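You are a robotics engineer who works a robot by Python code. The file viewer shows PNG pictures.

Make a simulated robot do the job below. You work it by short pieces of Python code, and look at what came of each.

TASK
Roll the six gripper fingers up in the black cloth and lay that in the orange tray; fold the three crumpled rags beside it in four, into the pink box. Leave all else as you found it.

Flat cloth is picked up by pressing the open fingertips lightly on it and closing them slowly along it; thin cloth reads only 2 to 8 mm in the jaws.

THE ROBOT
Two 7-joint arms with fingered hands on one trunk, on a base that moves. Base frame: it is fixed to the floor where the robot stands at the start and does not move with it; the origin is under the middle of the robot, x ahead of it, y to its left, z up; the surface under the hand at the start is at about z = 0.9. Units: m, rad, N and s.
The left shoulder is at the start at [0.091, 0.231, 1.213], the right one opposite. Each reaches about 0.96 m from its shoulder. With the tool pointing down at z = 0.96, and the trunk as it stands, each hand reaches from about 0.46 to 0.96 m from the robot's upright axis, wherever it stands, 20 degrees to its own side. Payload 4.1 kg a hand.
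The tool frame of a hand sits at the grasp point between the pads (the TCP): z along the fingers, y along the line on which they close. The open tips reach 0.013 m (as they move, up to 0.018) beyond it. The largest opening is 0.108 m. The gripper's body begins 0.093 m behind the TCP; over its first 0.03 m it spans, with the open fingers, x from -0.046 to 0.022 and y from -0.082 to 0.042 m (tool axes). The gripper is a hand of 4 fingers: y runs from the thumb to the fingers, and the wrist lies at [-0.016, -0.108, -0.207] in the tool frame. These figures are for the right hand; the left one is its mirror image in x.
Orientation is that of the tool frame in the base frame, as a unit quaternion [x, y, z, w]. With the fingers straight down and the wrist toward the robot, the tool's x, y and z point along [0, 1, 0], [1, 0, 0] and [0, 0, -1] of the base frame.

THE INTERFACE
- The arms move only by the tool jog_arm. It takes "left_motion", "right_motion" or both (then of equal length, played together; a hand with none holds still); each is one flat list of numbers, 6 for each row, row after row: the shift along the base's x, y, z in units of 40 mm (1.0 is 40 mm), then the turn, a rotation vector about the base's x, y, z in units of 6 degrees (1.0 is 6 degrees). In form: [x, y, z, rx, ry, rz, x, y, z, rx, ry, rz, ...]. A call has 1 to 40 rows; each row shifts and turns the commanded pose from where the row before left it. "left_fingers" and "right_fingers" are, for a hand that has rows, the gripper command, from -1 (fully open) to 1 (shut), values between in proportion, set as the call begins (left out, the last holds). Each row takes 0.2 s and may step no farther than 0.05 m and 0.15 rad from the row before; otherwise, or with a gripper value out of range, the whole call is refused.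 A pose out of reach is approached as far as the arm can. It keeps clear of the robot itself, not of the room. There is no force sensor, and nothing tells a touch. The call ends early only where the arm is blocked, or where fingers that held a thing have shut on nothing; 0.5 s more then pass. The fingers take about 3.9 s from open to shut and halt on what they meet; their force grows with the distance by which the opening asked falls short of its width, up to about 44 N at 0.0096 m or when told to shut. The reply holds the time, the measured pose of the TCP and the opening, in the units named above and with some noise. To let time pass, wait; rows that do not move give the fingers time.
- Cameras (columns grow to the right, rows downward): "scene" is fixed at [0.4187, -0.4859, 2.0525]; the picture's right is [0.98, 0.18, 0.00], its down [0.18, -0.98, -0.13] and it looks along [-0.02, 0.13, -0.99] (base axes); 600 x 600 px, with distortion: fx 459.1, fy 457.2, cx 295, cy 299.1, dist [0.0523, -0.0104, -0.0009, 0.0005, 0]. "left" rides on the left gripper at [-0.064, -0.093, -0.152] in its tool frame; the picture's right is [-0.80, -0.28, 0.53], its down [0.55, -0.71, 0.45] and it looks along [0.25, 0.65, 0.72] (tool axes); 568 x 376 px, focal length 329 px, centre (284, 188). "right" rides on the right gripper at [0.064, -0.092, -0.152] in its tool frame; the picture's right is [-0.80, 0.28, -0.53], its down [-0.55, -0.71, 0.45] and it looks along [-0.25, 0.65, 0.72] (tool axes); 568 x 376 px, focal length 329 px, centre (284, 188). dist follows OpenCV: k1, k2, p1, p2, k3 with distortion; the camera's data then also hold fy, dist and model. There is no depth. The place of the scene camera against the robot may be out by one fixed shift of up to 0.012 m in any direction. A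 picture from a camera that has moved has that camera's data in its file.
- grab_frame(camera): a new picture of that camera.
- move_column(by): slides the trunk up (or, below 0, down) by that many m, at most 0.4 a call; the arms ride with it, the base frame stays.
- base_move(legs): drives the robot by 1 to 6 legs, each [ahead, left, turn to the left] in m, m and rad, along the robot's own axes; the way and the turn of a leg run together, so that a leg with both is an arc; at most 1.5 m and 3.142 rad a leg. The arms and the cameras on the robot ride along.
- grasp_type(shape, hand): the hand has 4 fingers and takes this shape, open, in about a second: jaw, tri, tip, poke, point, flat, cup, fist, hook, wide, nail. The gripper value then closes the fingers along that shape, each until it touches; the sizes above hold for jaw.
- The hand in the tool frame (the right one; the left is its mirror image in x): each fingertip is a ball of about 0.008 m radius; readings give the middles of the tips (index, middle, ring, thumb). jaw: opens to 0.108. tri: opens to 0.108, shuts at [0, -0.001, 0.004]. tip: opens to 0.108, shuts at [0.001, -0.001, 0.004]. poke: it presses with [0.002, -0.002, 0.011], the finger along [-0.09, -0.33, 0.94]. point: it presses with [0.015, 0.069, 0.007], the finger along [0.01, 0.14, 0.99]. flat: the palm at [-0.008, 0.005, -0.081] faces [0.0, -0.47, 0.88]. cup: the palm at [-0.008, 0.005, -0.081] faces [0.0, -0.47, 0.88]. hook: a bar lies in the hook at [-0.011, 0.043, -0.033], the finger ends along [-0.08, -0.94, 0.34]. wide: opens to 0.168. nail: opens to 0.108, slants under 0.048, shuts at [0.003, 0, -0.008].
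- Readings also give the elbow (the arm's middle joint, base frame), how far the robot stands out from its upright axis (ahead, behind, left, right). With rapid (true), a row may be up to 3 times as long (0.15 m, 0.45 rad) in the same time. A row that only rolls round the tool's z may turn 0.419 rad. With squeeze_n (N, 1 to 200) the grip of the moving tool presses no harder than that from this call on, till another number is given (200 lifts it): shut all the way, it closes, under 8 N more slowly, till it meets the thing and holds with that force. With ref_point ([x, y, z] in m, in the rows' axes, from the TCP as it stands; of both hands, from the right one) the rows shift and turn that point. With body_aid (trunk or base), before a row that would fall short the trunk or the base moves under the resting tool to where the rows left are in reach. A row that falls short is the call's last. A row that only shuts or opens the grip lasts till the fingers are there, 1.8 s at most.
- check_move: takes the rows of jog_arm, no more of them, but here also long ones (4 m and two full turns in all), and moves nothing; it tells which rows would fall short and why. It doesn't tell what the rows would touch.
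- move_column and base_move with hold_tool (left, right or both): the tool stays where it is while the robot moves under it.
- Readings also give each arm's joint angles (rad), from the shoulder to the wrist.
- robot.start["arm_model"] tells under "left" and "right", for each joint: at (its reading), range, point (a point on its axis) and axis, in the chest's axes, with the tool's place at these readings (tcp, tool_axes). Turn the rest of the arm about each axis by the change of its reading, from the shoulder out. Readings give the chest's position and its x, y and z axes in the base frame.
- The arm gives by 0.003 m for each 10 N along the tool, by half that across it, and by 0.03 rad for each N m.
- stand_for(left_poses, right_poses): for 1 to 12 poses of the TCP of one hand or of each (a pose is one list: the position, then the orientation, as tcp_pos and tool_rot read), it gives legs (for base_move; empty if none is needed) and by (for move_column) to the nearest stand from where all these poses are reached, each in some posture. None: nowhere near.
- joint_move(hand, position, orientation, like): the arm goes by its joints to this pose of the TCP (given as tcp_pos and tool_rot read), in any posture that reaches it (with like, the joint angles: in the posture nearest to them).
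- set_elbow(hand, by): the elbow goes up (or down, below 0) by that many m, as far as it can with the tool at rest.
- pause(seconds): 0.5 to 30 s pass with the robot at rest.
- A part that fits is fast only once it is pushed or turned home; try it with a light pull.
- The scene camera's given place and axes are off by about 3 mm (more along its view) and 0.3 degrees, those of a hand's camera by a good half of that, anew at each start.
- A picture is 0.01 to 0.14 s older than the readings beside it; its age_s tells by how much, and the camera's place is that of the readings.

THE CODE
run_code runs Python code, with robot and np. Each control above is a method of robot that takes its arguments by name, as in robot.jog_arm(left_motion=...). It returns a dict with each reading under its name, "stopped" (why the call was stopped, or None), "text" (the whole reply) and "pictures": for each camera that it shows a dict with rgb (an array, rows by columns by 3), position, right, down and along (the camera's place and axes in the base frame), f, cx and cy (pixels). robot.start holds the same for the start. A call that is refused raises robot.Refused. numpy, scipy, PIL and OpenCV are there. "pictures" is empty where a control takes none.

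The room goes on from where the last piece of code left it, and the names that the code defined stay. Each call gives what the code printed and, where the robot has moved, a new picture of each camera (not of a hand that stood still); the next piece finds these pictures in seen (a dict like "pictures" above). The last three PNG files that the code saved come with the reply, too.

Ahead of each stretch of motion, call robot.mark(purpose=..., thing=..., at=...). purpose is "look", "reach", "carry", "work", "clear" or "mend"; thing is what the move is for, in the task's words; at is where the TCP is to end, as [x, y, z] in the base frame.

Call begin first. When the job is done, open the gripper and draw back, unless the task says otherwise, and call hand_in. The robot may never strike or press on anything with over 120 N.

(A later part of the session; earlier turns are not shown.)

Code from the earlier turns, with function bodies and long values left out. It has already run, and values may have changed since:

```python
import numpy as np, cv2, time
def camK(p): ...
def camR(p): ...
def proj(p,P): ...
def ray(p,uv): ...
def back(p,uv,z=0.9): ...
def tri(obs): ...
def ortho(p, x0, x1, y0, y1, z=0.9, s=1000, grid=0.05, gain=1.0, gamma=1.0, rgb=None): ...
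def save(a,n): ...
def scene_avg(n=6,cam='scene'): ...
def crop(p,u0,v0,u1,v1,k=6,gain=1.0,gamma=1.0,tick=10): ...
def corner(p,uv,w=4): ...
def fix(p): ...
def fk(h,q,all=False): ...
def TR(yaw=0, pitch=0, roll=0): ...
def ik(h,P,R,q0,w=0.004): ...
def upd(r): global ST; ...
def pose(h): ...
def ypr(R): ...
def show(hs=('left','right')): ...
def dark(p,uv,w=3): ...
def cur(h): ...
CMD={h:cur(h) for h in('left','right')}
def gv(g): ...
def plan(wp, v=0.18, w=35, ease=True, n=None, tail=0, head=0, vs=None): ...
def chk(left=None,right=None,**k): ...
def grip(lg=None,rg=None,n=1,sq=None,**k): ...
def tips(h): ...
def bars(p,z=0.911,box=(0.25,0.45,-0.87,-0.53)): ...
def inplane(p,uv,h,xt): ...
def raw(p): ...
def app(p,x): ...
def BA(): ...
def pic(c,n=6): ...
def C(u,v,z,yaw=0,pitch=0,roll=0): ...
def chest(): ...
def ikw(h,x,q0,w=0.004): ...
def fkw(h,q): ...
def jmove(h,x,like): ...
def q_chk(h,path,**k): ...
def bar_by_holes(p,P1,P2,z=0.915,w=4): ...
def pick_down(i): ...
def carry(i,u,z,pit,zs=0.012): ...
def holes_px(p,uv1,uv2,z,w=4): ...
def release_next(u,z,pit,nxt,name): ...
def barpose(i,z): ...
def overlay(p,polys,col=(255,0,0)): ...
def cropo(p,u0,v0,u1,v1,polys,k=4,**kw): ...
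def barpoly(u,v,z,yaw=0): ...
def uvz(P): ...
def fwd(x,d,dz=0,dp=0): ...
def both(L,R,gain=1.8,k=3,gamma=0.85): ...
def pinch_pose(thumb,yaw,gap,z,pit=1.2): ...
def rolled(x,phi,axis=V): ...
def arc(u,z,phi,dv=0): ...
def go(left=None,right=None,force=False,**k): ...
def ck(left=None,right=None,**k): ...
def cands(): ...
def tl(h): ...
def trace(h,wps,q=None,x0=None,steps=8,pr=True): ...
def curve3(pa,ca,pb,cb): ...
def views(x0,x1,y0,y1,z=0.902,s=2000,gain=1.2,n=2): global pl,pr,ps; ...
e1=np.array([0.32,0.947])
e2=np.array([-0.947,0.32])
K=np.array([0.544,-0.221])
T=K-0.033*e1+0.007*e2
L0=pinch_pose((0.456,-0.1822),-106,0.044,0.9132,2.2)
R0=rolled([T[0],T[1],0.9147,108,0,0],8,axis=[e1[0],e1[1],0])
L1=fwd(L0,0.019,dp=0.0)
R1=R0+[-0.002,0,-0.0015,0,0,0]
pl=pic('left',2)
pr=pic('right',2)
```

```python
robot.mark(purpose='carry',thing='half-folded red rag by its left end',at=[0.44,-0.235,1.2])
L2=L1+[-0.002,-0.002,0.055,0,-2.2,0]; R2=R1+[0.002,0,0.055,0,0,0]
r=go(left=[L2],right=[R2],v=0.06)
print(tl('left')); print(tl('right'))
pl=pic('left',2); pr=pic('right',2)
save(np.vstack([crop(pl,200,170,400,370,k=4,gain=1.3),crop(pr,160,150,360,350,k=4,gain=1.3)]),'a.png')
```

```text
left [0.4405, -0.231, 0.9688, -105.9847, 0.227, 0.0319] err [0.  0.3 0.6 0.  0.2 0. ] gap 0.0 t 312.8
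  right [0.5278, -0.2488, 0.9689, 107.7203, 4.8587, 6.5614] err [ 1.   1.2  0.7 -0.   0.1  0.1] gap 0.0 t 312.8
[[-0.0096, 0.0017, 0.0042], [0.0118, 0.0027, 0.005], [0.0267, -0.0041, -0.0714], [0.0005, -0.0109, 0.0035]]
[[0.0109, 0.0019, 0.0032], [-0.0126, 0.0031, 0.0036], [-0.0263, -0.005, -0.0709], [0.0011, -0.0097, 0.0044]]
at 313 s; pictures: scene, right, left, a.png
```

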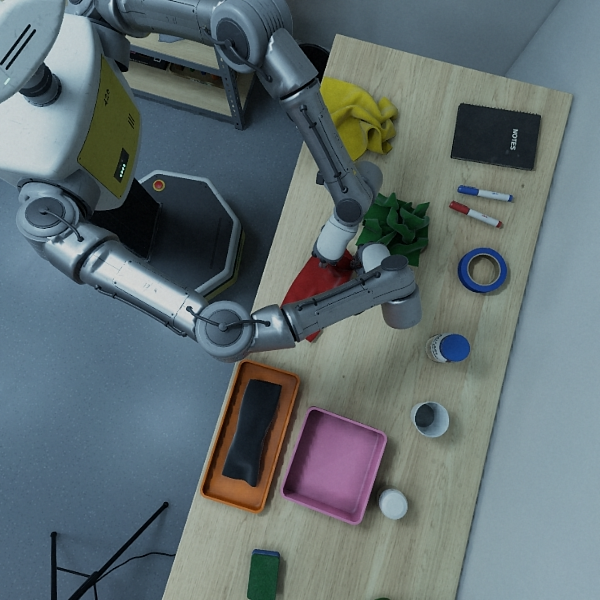

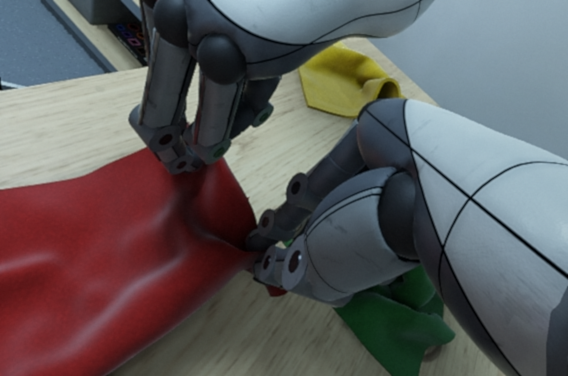

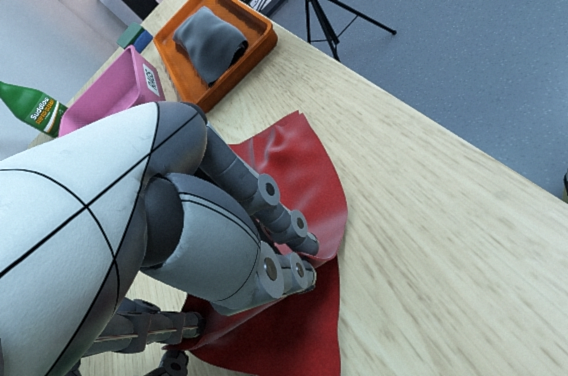

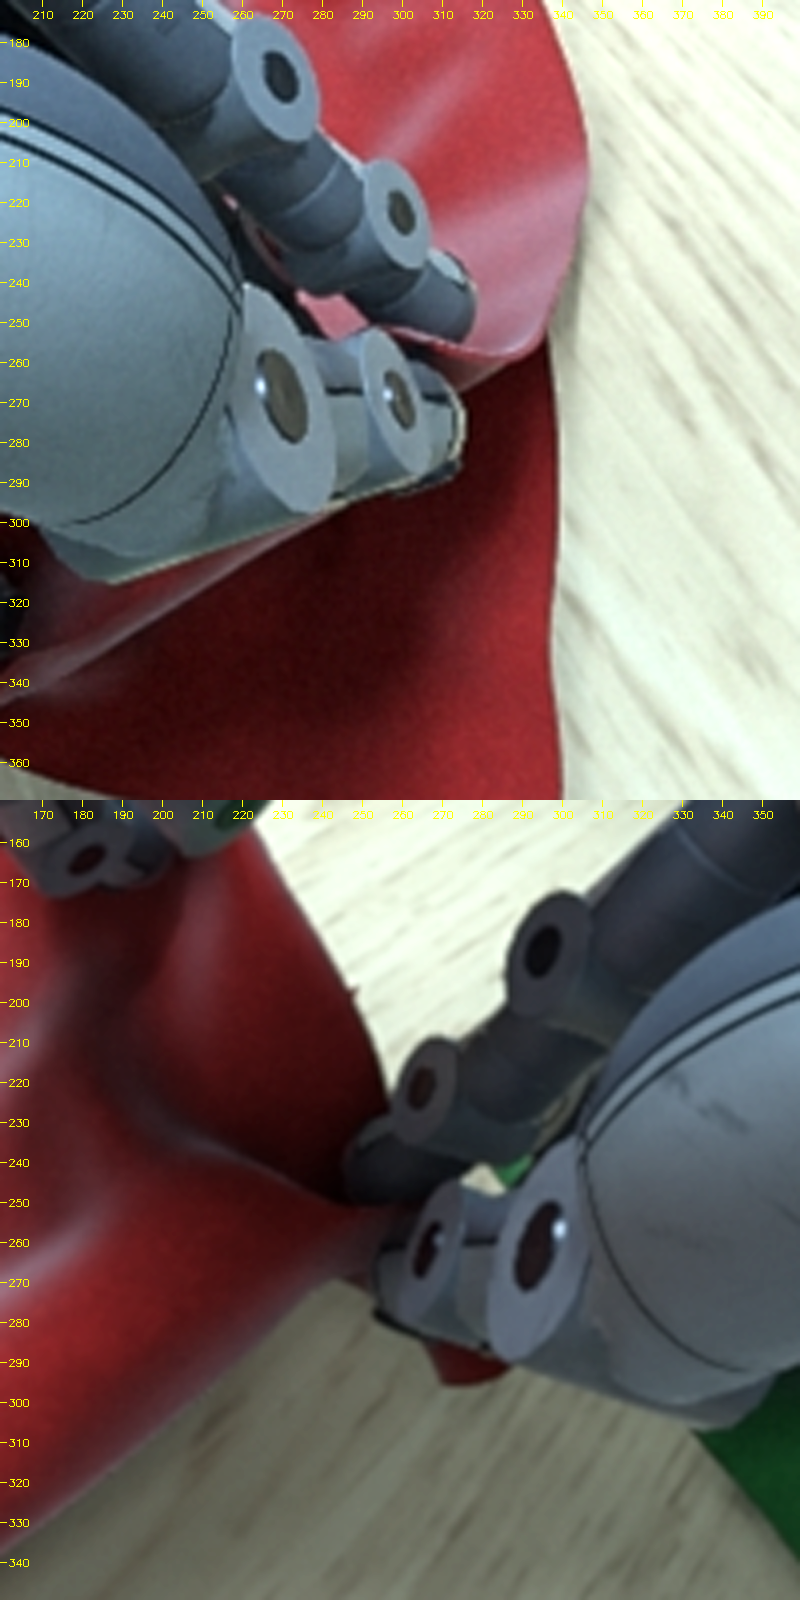

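```python
views(0.34,0.60,-0.46,-0.13,s=2800,n=4,gain=1.5)
save(np.hstack([crop(pl,100,100,400,376,k=3,gain=1.6,gamma=0.8,tick=20)]),'b.png')
```

```text
at 313 s; pictures: a.png, c.png, b.png
```

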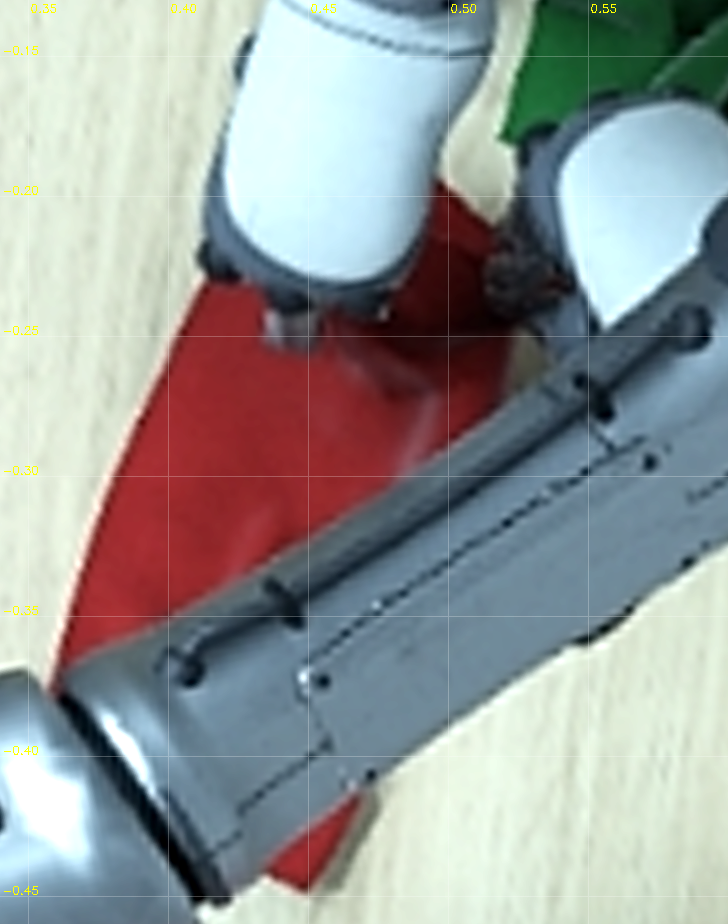

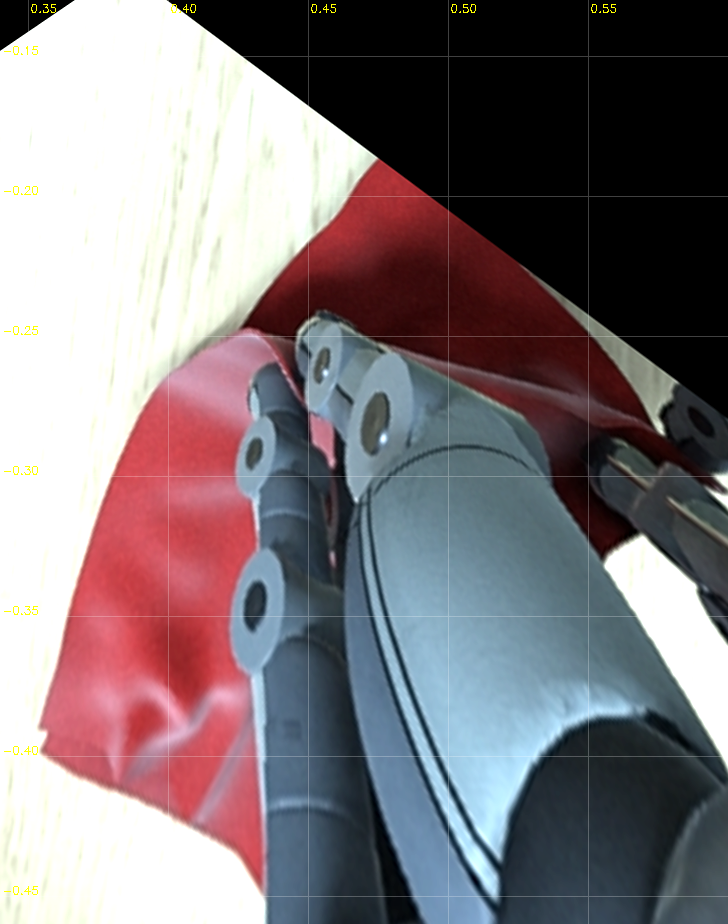

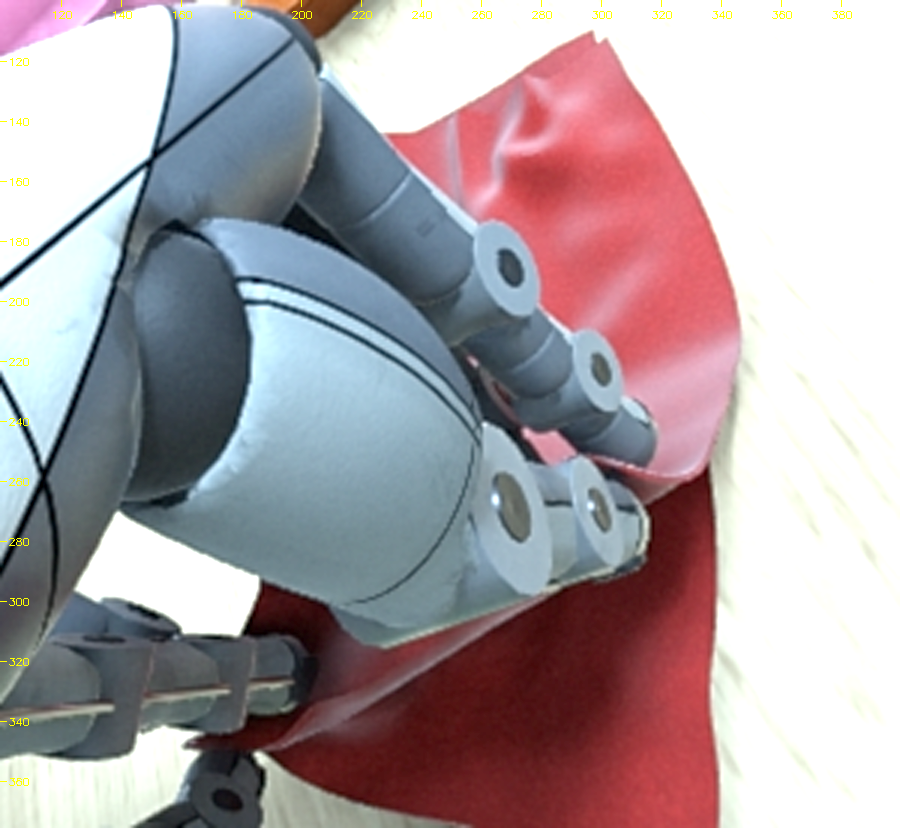

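```python
robot.mark(purpose='mend',thing='lay the upper corner of the red rag back on the lower one',at=[0.452,-0.235,0.935])
off=np.r_[-0.012*e2,0,0,0,0]
L3=L2+off; L3[2]=0.935; R3=R2+off; R3[2]=0.936
r=go(left=[L3],right=[R3],v=0.05)
views(0.38,0.60,-0.34,-0.13,s=3600,n=3,gain=1.5)
```

```text
left [0.4516, -0.2352, 0.9351, -105.9847, 0.227, 0.0319] err [-0.3 -0.1  0.1  0.   0.2  0. ] gap 0.0 t 314.5
  right [0.5392, -0.2527, 0.9365, 107.8337, 4.8644, 6.5556] err [1.  1.2 0.5 0.1 0.1 0.1] gap 0.0 t 314.5
at 315 s; pictures: scene, right, left, a.png, b.png, c.png
```

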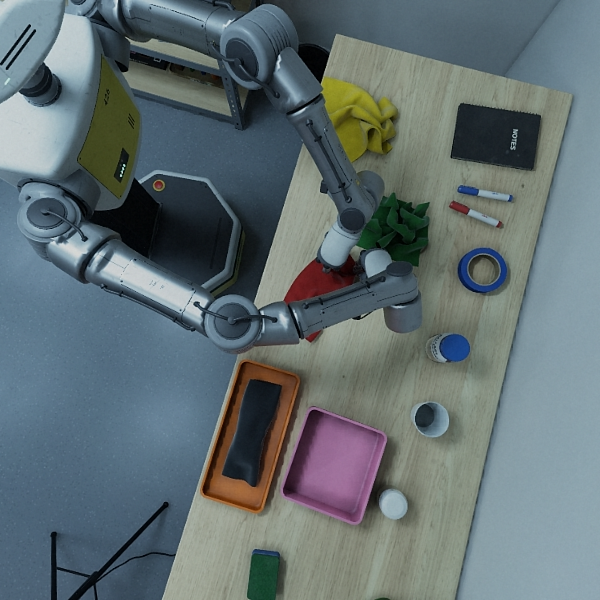

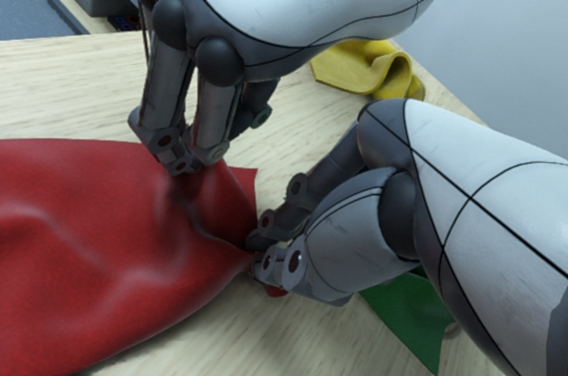

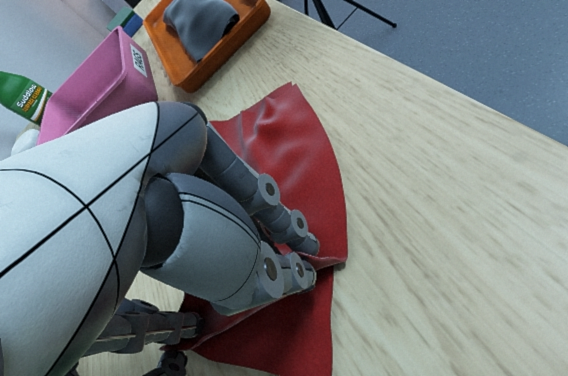

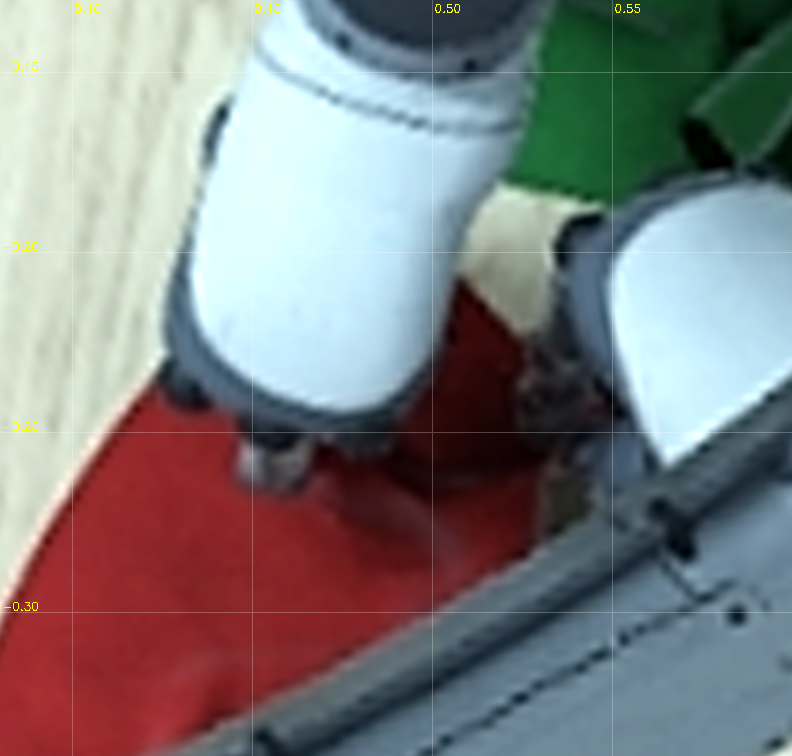

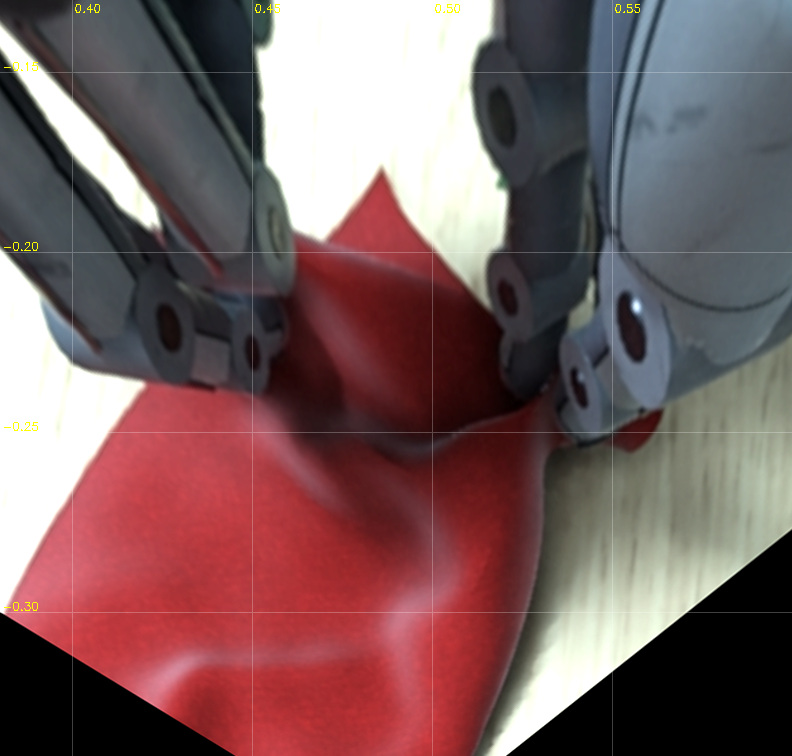

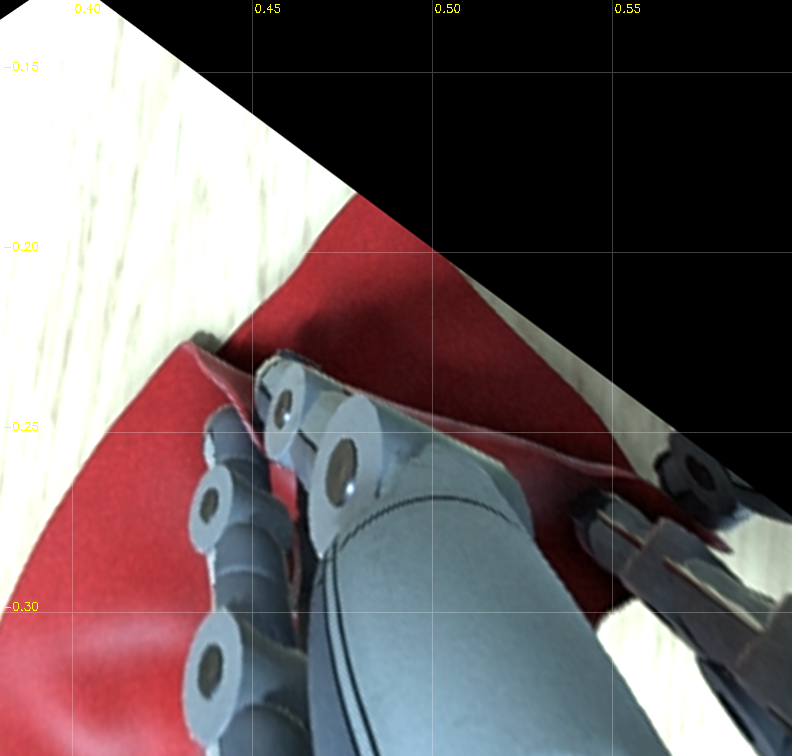

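```python
pl=pic('left',6); pr=pic('right',6)
save(crop(pl,140,200,380,376,k=5,gain=1.8,gamma=0.7),'a.png')
save(crop(pr,120,110,320,310,k=5,gain=1.8,gamma=0.7),'b.png')
print(tips('left'),tips('right'),pl['position'],pr['position'])
```

```text
[[ 0.4419 -0.2342  0.9309]
 [ 0.4622 -0.2411  0.9301]
 [ 0.4784 -0.2383  1.0065]
 [ 0.4551 -0.2249  0.9316]] [[ 0.5279 -0.2542  0.9347]
 [ 0.5496 -0.2456  0.9318]
 [ 0.5751 -0.2524  1.0033]
 [ 0.5405 -0.262   0.9314]] [ 0.4142 -0.1264  1.0861] [ 0.529  -0.3695  1.0874]
at 315 s; pictures: a.png, b.png
```

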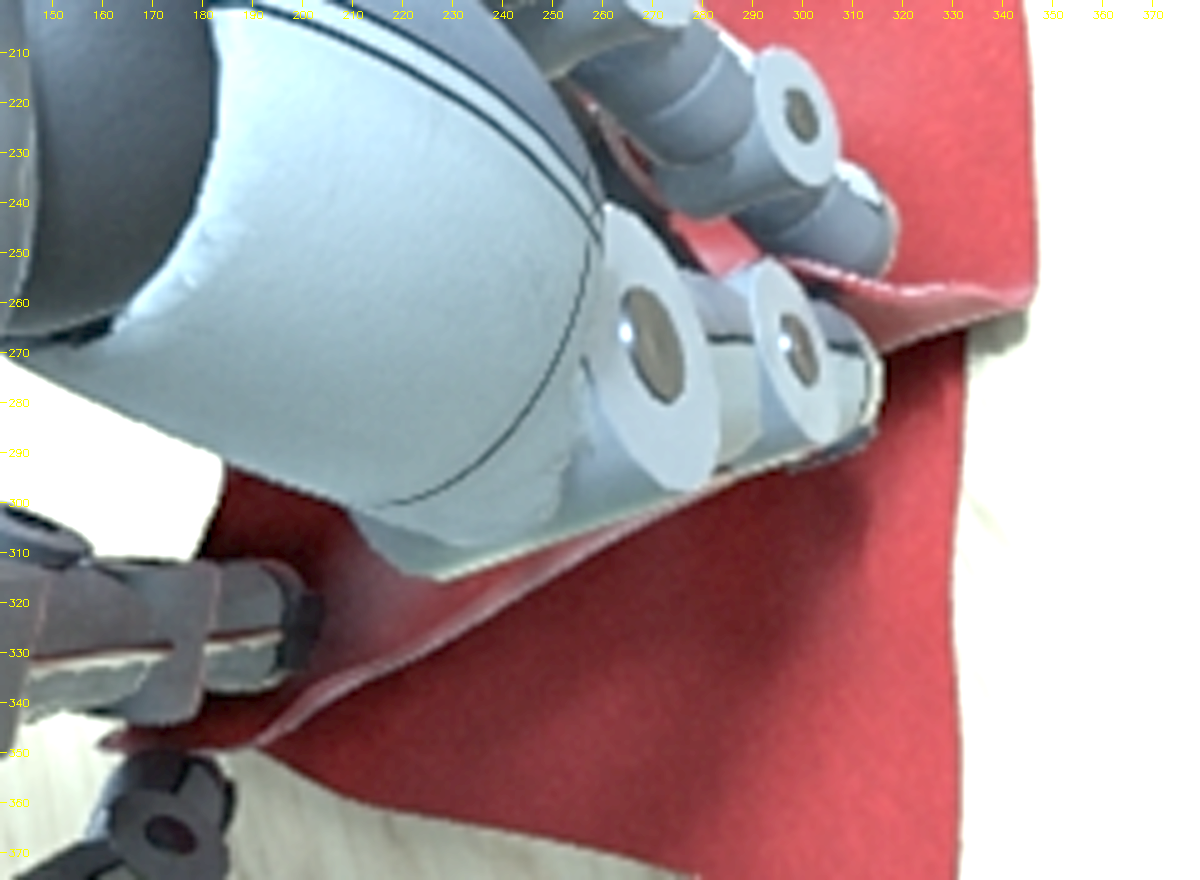

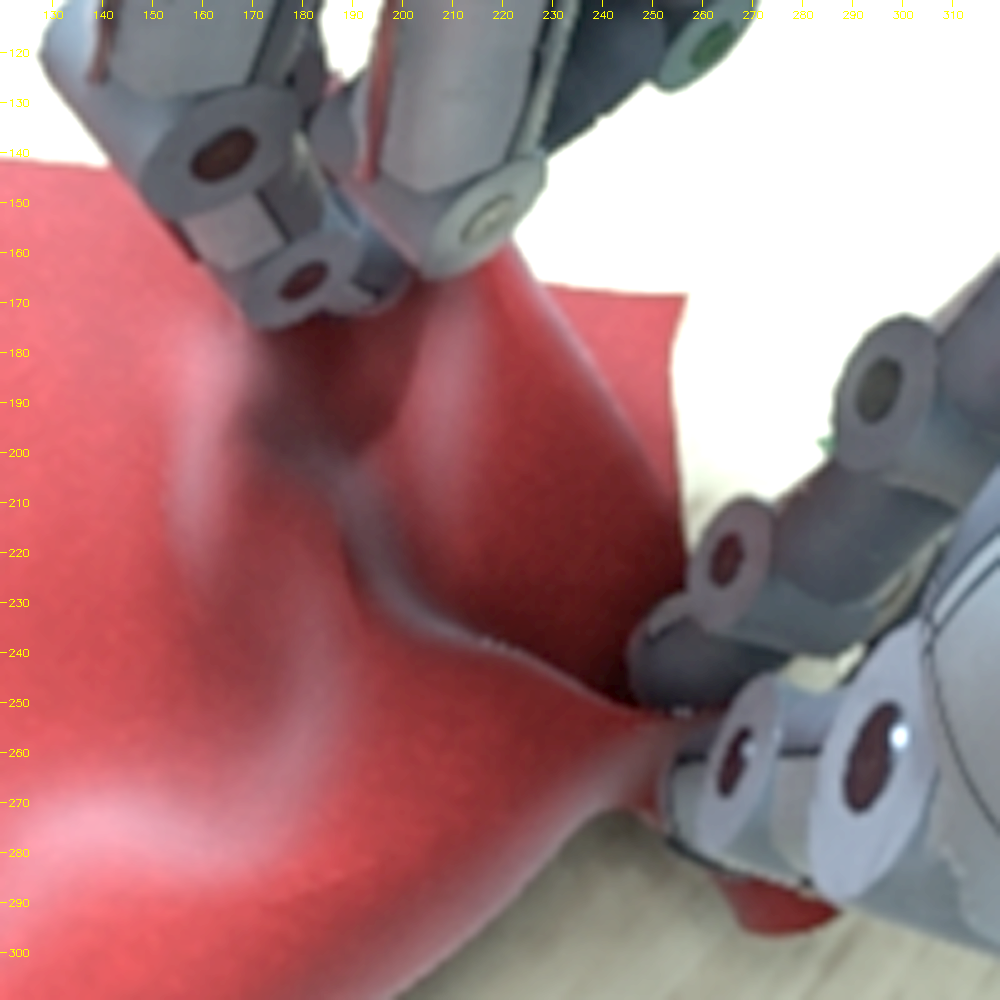

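```python
La=np.array([0.4505,-0.2385,0.9185,-112,-3,0])
Lb=pinch_pose((0.4835,-0.1925),-124,0.047,0.9185,-4)
print(Lb)
Ra=rolled(R3+[0.004,-0.002,-0.004,-5,0,0],4,axis=[e1[0],e1[1],0]); print(Ra)
r=go(left=[La],right=[Ra],v=0.03,w=12)
r=go(left=[Lb],lg=0.047,n=9,ease=False)
print(tips('left'))
views(0.40,0.56,-0.30,-0.15,s=5000,n=3,gain=1.5)
save(crop(pl,200,170,400,376,k=5,gain=1.4),'a.png')
```

```text
[   0.4659   -0.2186    0.9185 -124.       -4.        0.    ]
[  0.5422  -0.2559   0.932  102.3846   6.8395   9.8655]
  left [0.4499, -0.2383, 0.9188, -112.0371, -2.7882, -0.0758] err [-0.6  0.2  0.3 -0.   0.2 -0.1] gap 0.0 t 315.9
  right [0.5431, -0.2546, 0.9321, 102.4354, 7.1977, 9.7396] err [ 0.9  1.3  0.1  0.1  0.4 -0.1] gap 0.0 t 315.9
  left [0.4654, -0.2182, 0.919, -124.082, -3.8072, -0.0886] err [-0.5  0.4  0.5 -0.1  0.2 -0.1] gap 0.047 t 318.2
[[ 0.4408 -0.2385  0.9123]
 [ 0.4557 -0.2492  0.9132]
 [ 0.4906 -0.2304  0.9796]
 [ 0.4863 -0.1936  0.9177]]
at 318 s; pictures: scene, right, left, b.png, c.png, a.png
```

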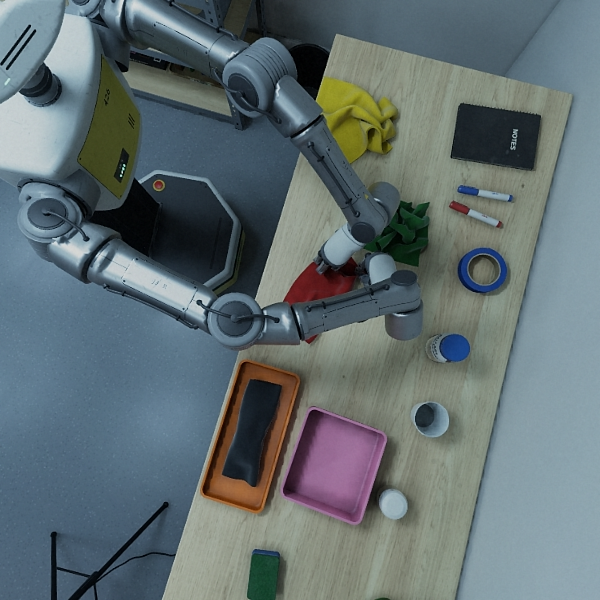

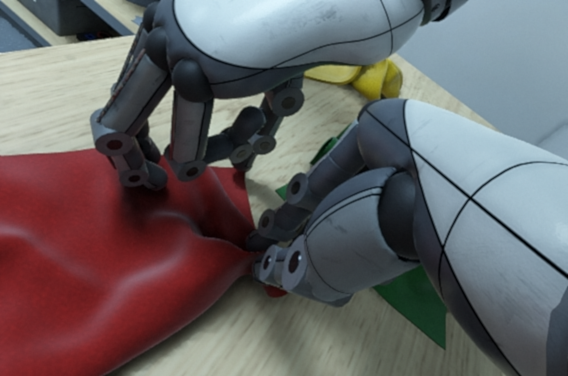

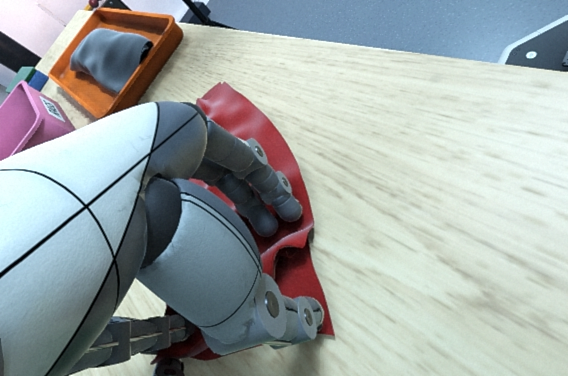

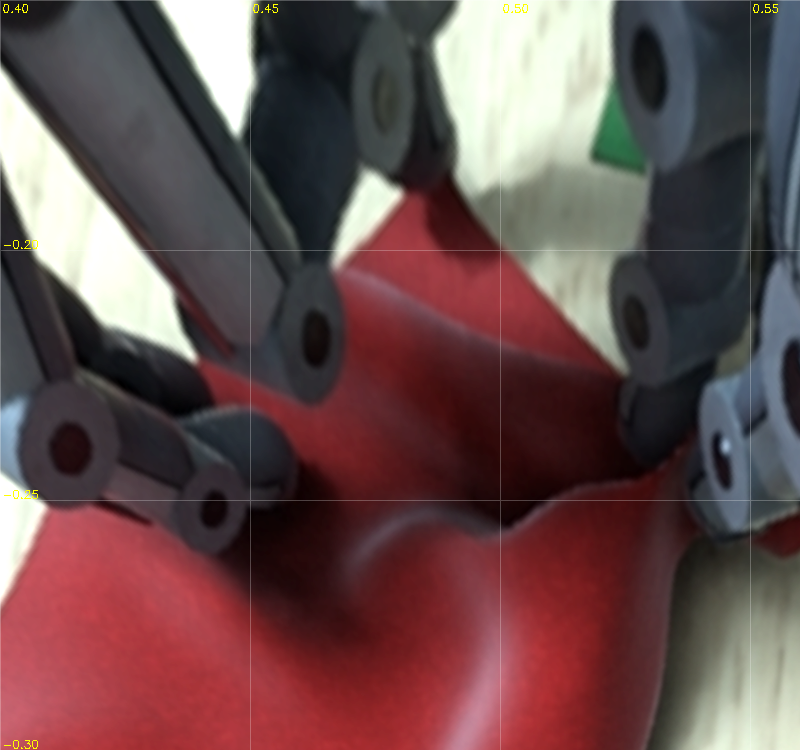

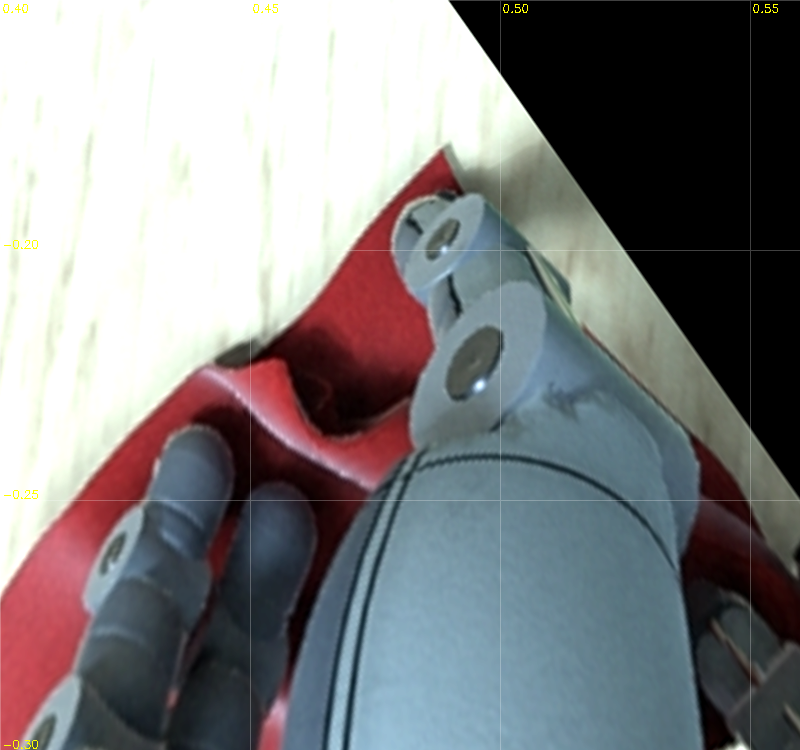

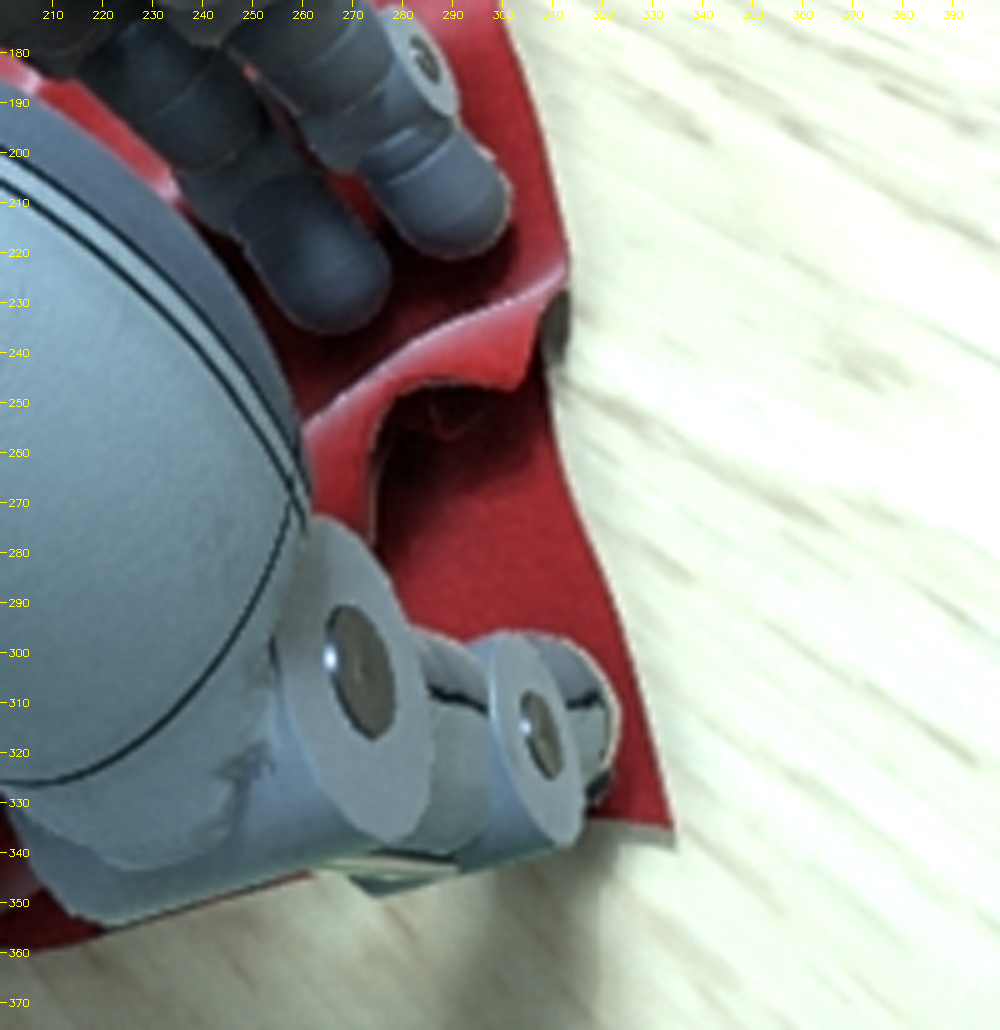

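```python
Lc=Lb.copy(); Lc[0]-=0.0015; Lc[2]=0.9133; Lc[4]=2.0
r=go(left=[Lc],v=0.02,w=10,tail=1)
print(tips('left'))
Ld=fwd(Lc,0.014)
r=go(left=[Ld],lg=0.016,n=6,ease=False,tail=0)
print(tips('left'))
pl=pic('left',3); pr=pic('right',3)
save(np.vstack([crop(pl,220,190,380,340,k=6,gain=1.4),crop(pr,120,110,280,260,k=6,gain=1.6)]),'a.png')
```

```text
left [0.4648, -0.2182, 0.9148, -124.0824, 1.8537, 0.2087] err [ 0.4  0.4  1.5 -0.1 -0.1  0.2] gap 0.0473 t 319.7
[[ 0.4399 -0.239   0.9111]
 [ 0.4549 -0.2495  0.9122]
 [ 0.4931 -0.2253  0.9748]
 [ 0.4855 -0.1939  0.9104]]
  left [0.4564, -0.2294, 0.914, -124.0807, 1.8873, 0.0991] err [-0.2  0.8  0.7 -0.1 -0.1  0.1] gap 0.0122 t 321.4
[[ 0.4436 -0.2328  0.9117]
 [ 0.4592 -0.2415  0.912 ]
 [ 0.4836 -0.2371  0.9823]
 [ 0.4583 -0.2228  0.9136]]
at 322 s; pictures: scene, left, a.png
```

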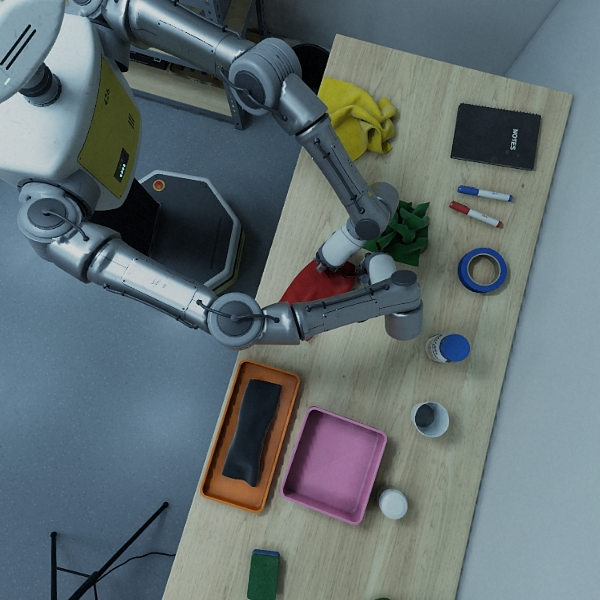

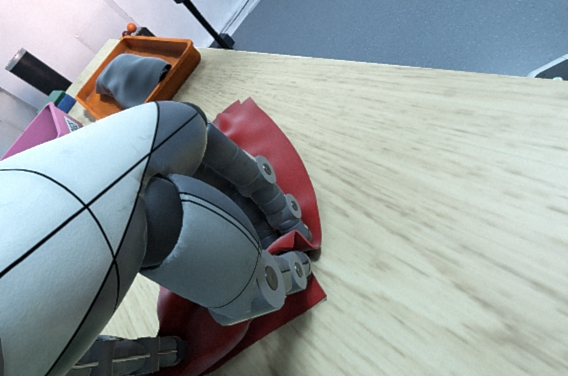

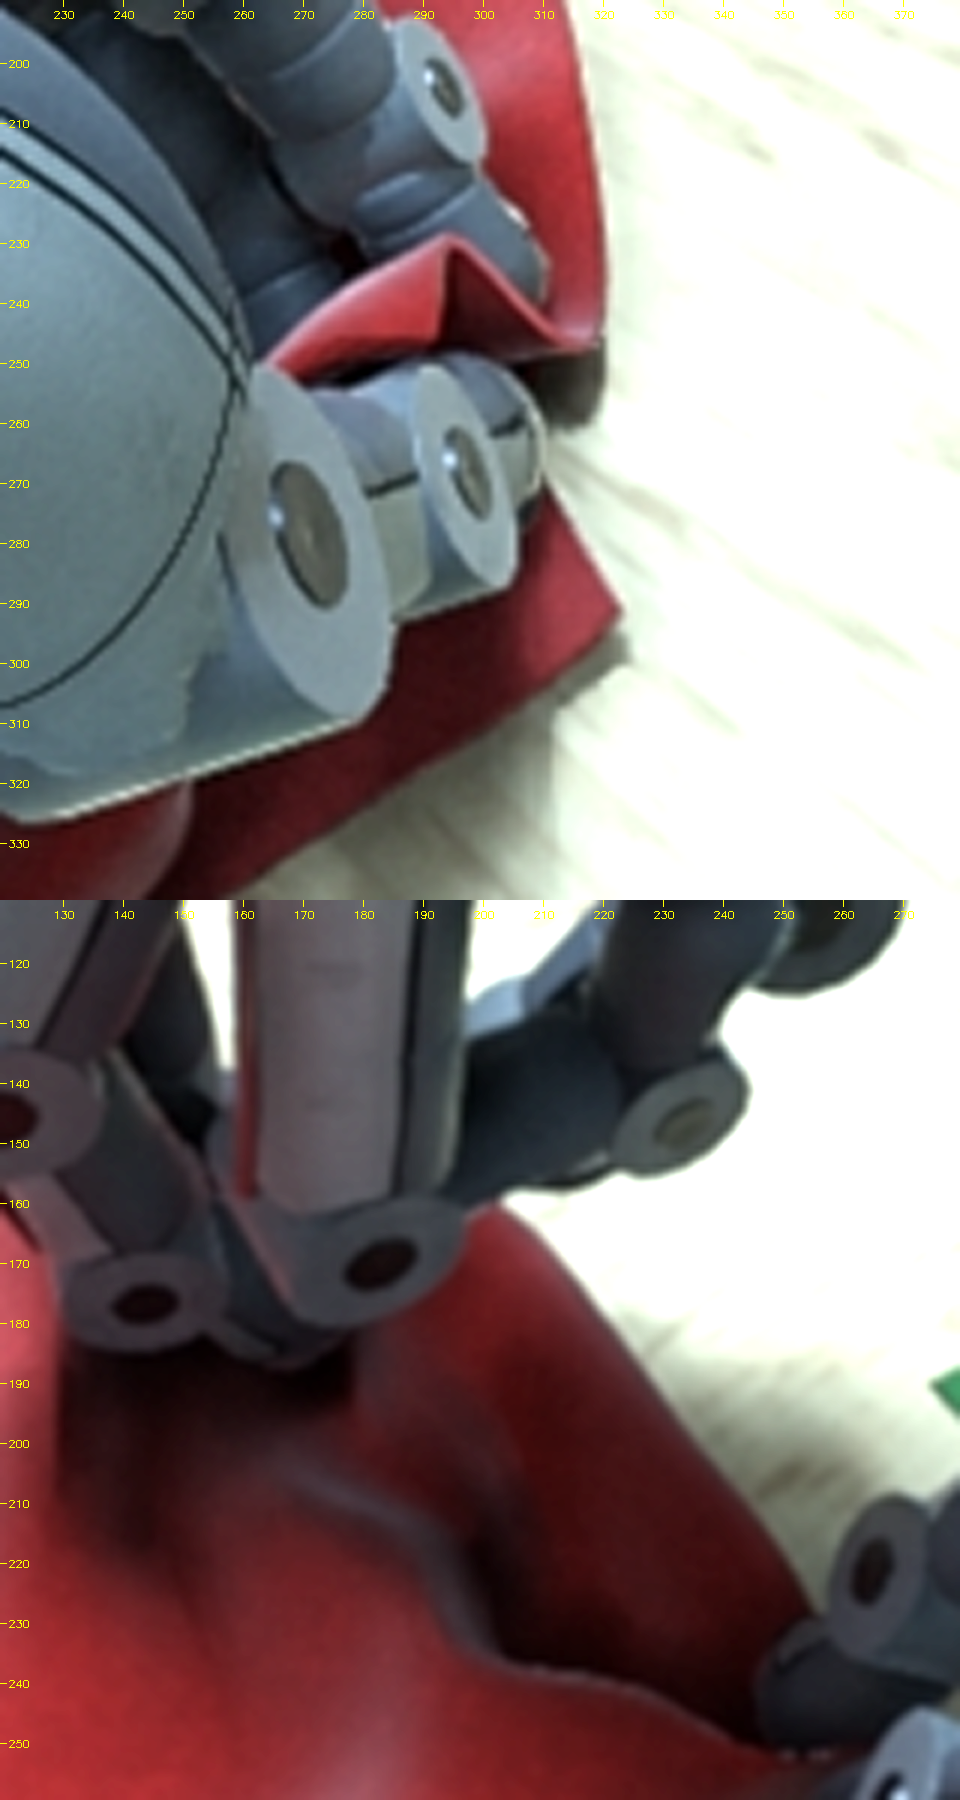

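```python
show()
def lean(x,dirdeg,ang):
    # lean the hand's body toward the given horizontal direction
    a=np.radians(dirdeg); return rolled(x,ang,axis=[-np.sin(a),np.cos(a),0])
RH=lean([0.43,-0.30,1.22,85,0,0],175,45); print(RH,TR(*RH[3:])[:,2])
Rw=[CMD['right']+[0.002,-0.004,0.01,0,0,0],lean([0.51,-0.29,1.03,95,0,0],180,5),RH]
Lw=[CMD['left']+[0.004,0.008,0.03,0,0,0],[0.48,-0.16,1.04,-112,0,0],[0.50,-0.13,1.17,-100,0,0]]
trace('right',Rw); trace('left',Lw)
print(ck(left=Lw,right=Rw,vs=[0.03,0.12,0.14],w=28))
```

```text
left [0.4564, -0.2294, 0.914] [-124.1    1.9    0.1] gap 0.0122 q [1.937, 0.054, -2.334, 0.813, -2.843, -1.145, -1.834] elb [0.268, -0.01, 1.289]
right [0.5438, -0.2549, 0.9323] [102.4   7.1   9.8] gap 0.0 q [1.429, 0.665, -1.337, 0.845, 2.407, -1.468, -1.356] elb [0.29, -0.448, 1.196]
t 321.4 stopped None base [-0.1734, -0.1074, 0.017] chest [-0.1646, -0.1047, 1.1886]
[  0.43  -0.3    1.22  85.    -0.   -45.  ] [ 0.7044 -0.0616 -0.7071]
right [0.544, -0.26, 0.942, 102.385, 6.839, 9.865] q [1.29, 0.63, -0.93, 0.86, 2.06, -1.62, -1.24] e 0.0001 maxstep 0.41 elb [ 0.29 -0.45  1.15]
right [0.51, -0.29, 1.03, 94.981, -0.435, -4.981] q [1.25, 1.0, -0.91, 1.57, 1.95, -1.3, -0.88] e 0.0 maxstep 0.14 elb [ 0.23 -0.57  1.19]
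right [0.43, -0.3, 1.22, 85.0, -0.0, -45.0] q [1.14, 1.36, -0.58, 2.32, 1.42, -1.04, -0.4] e 0.0001 maxstep 0.13 elb [ 0.12 -0.66  1.24]
left [0.461, -0.222, 0.943, -124.0, 2.0, 0.0] q [1.97, 0.05, -2.39, 0.78, -2.77, -1.21, -1.84] e 0.0001 maxstep 0.07 elb [ 0.27 -0.01  1.3 ]
left [0.48, -0.16, 1.04, -112.0, 0.0, 0.0] q [2.15, 0.25, -2.42, 0.99, -2.75, -1.15, -1.71] e 0.0 maxstep 0.04 elb [0.25 0.04 1.39]
left [0.5, -0.13, 1.17, -100.0, 0.0, 0.0] q [2.29, 0.37, -2.42, 0.94, -2.78, -1.24, -1.45] e 0.0 maxstep 0.03 elb [0.22 0.07 1.45]
(19, 'every row is in reach')
at 322 s; pictures: scene
```

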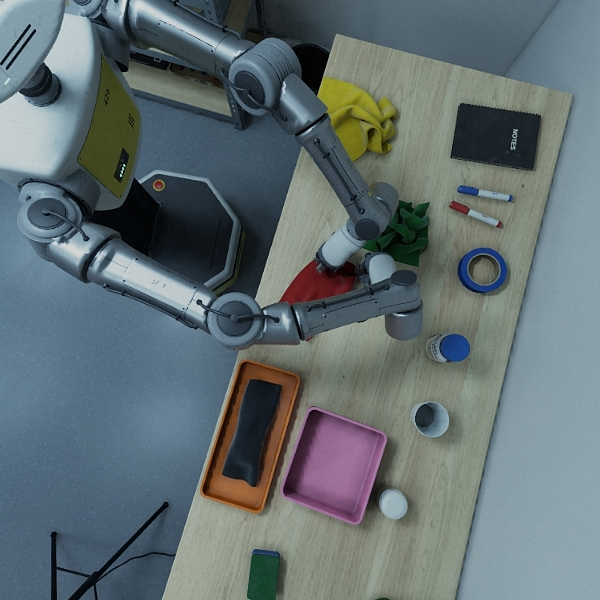

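```python
Rw=[CMD['right']+[0.001,-0.002,0.003,0,0,0],[0.538,-0.30,0.99,100,4,6],lean([0.49,-0.315,1.11,92,0,0],178,18),RH]
Lw=[CMD['left']+[0.006,0.010,0.032,0,0,0],[0.468,-0.145,1.02,-116,0,0],[0.485,-0.125,1.10,-106,0,0],[0.50,-0.125,1.17,-100,0,0]]
print(ck(left=Lw,right=Rw,vs=[0.03,0.12,0.14,0.14],w=28))
robot.mark(purpose='mend',thing='hang the half-folded red rag from its fold, to take both open corners in the air',at=[0.43,-0.30,1.22])
r=go(left=Lw,right=Rw,vs=[0.03,0.12,0.14,0.14],w=28,lg=0.045,tail=3)
pl=pic('left',3); pr=pic('right',3); ps=pic('scene',3)
save(crop(ps,240,200,400,360,k=5),'a.png')
```

```text
(21, 'every row is in reach')
  left [0.4998, -0.125, 1.1699, -99.7558, 0.2284, 0.0195] err [-0.2  0.  -0.1  0.2  0.2  0. ] gap 0.0437 t 327.5
  right [0.4306, -0.2996, 1.2208, 85.1056, 0.1536, -44.7038] err [0.6 0.4 0.8 0.1 0.2 0.3] gap 0.0 t 327.5
at 328 s; pictures: scene, right, left, a.png
```

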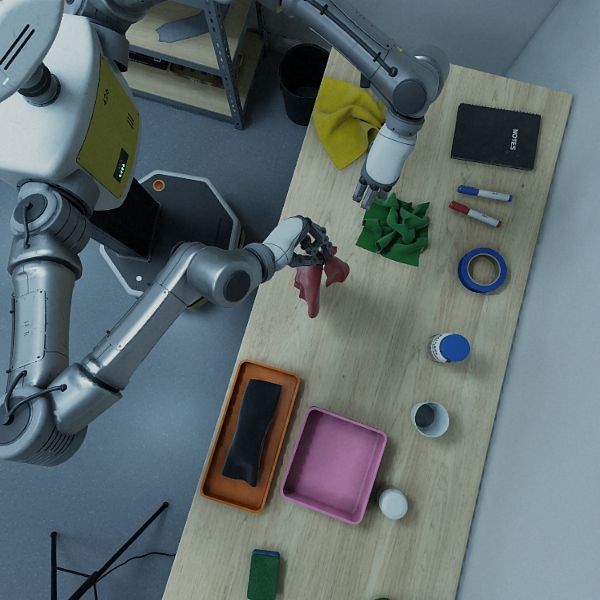

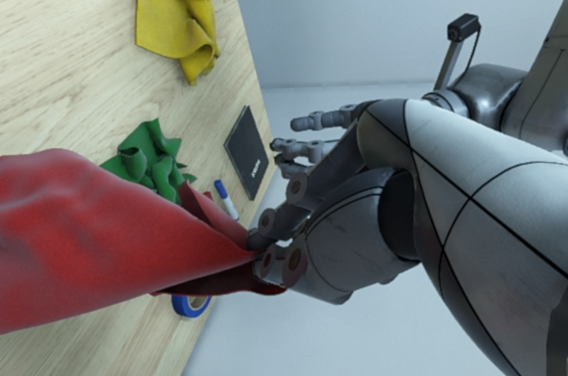

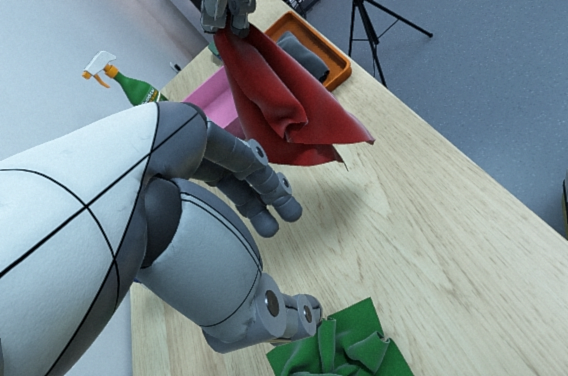

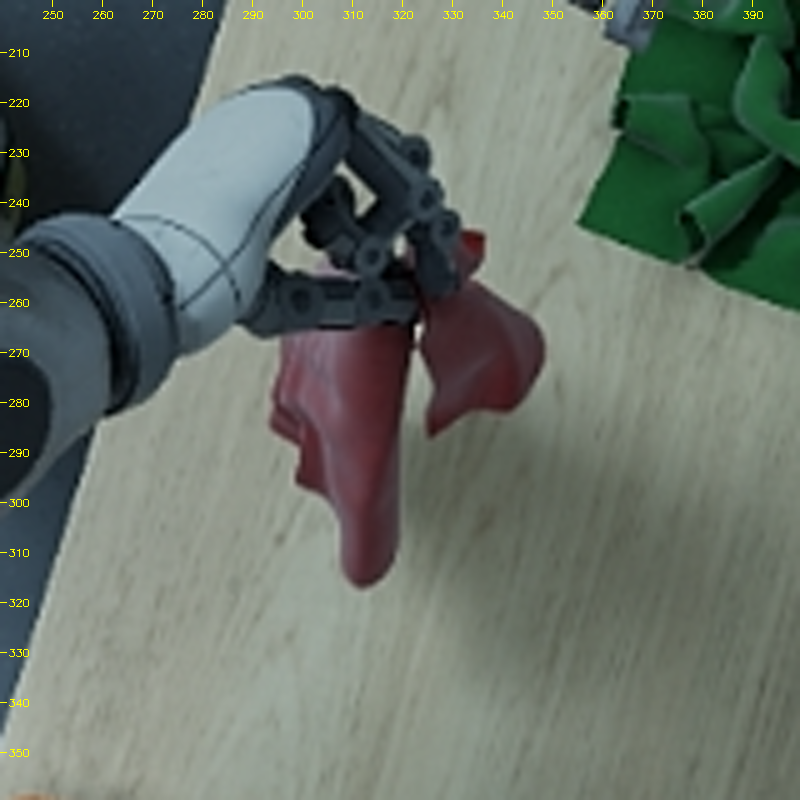

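```python
pl=pic('left',6); pr=pic('right',6); ps=pic('scene',6)
save(crop(pl,190,0,400,190,k=5,gain=1.6,gamma=0.8),'a.png')
save(crop(pr,0,120,320,350,k=3,gain=1.6,gamma=0.8,tick=20),'b.png')
save(crop(ps,280,230,370,330,k=9,gain=1.6,gamma=0.8),'c.png')
print(pl['position'],pr['position'],tips('right'))
```

```text
[ 0.4509 -0.0209  1.3207] [ 0.2701 -0.3804  1.2844] [[ 0.4259 -0.2959  1.2087]
 [ 0.4423 -0.2975  1.2271]
 [ 0.3991 -0.3021  1.2897]
 [ 0.4323 -0.308   1.2178]]
at 331 s; pictures: a.png, b.png, c.png
```

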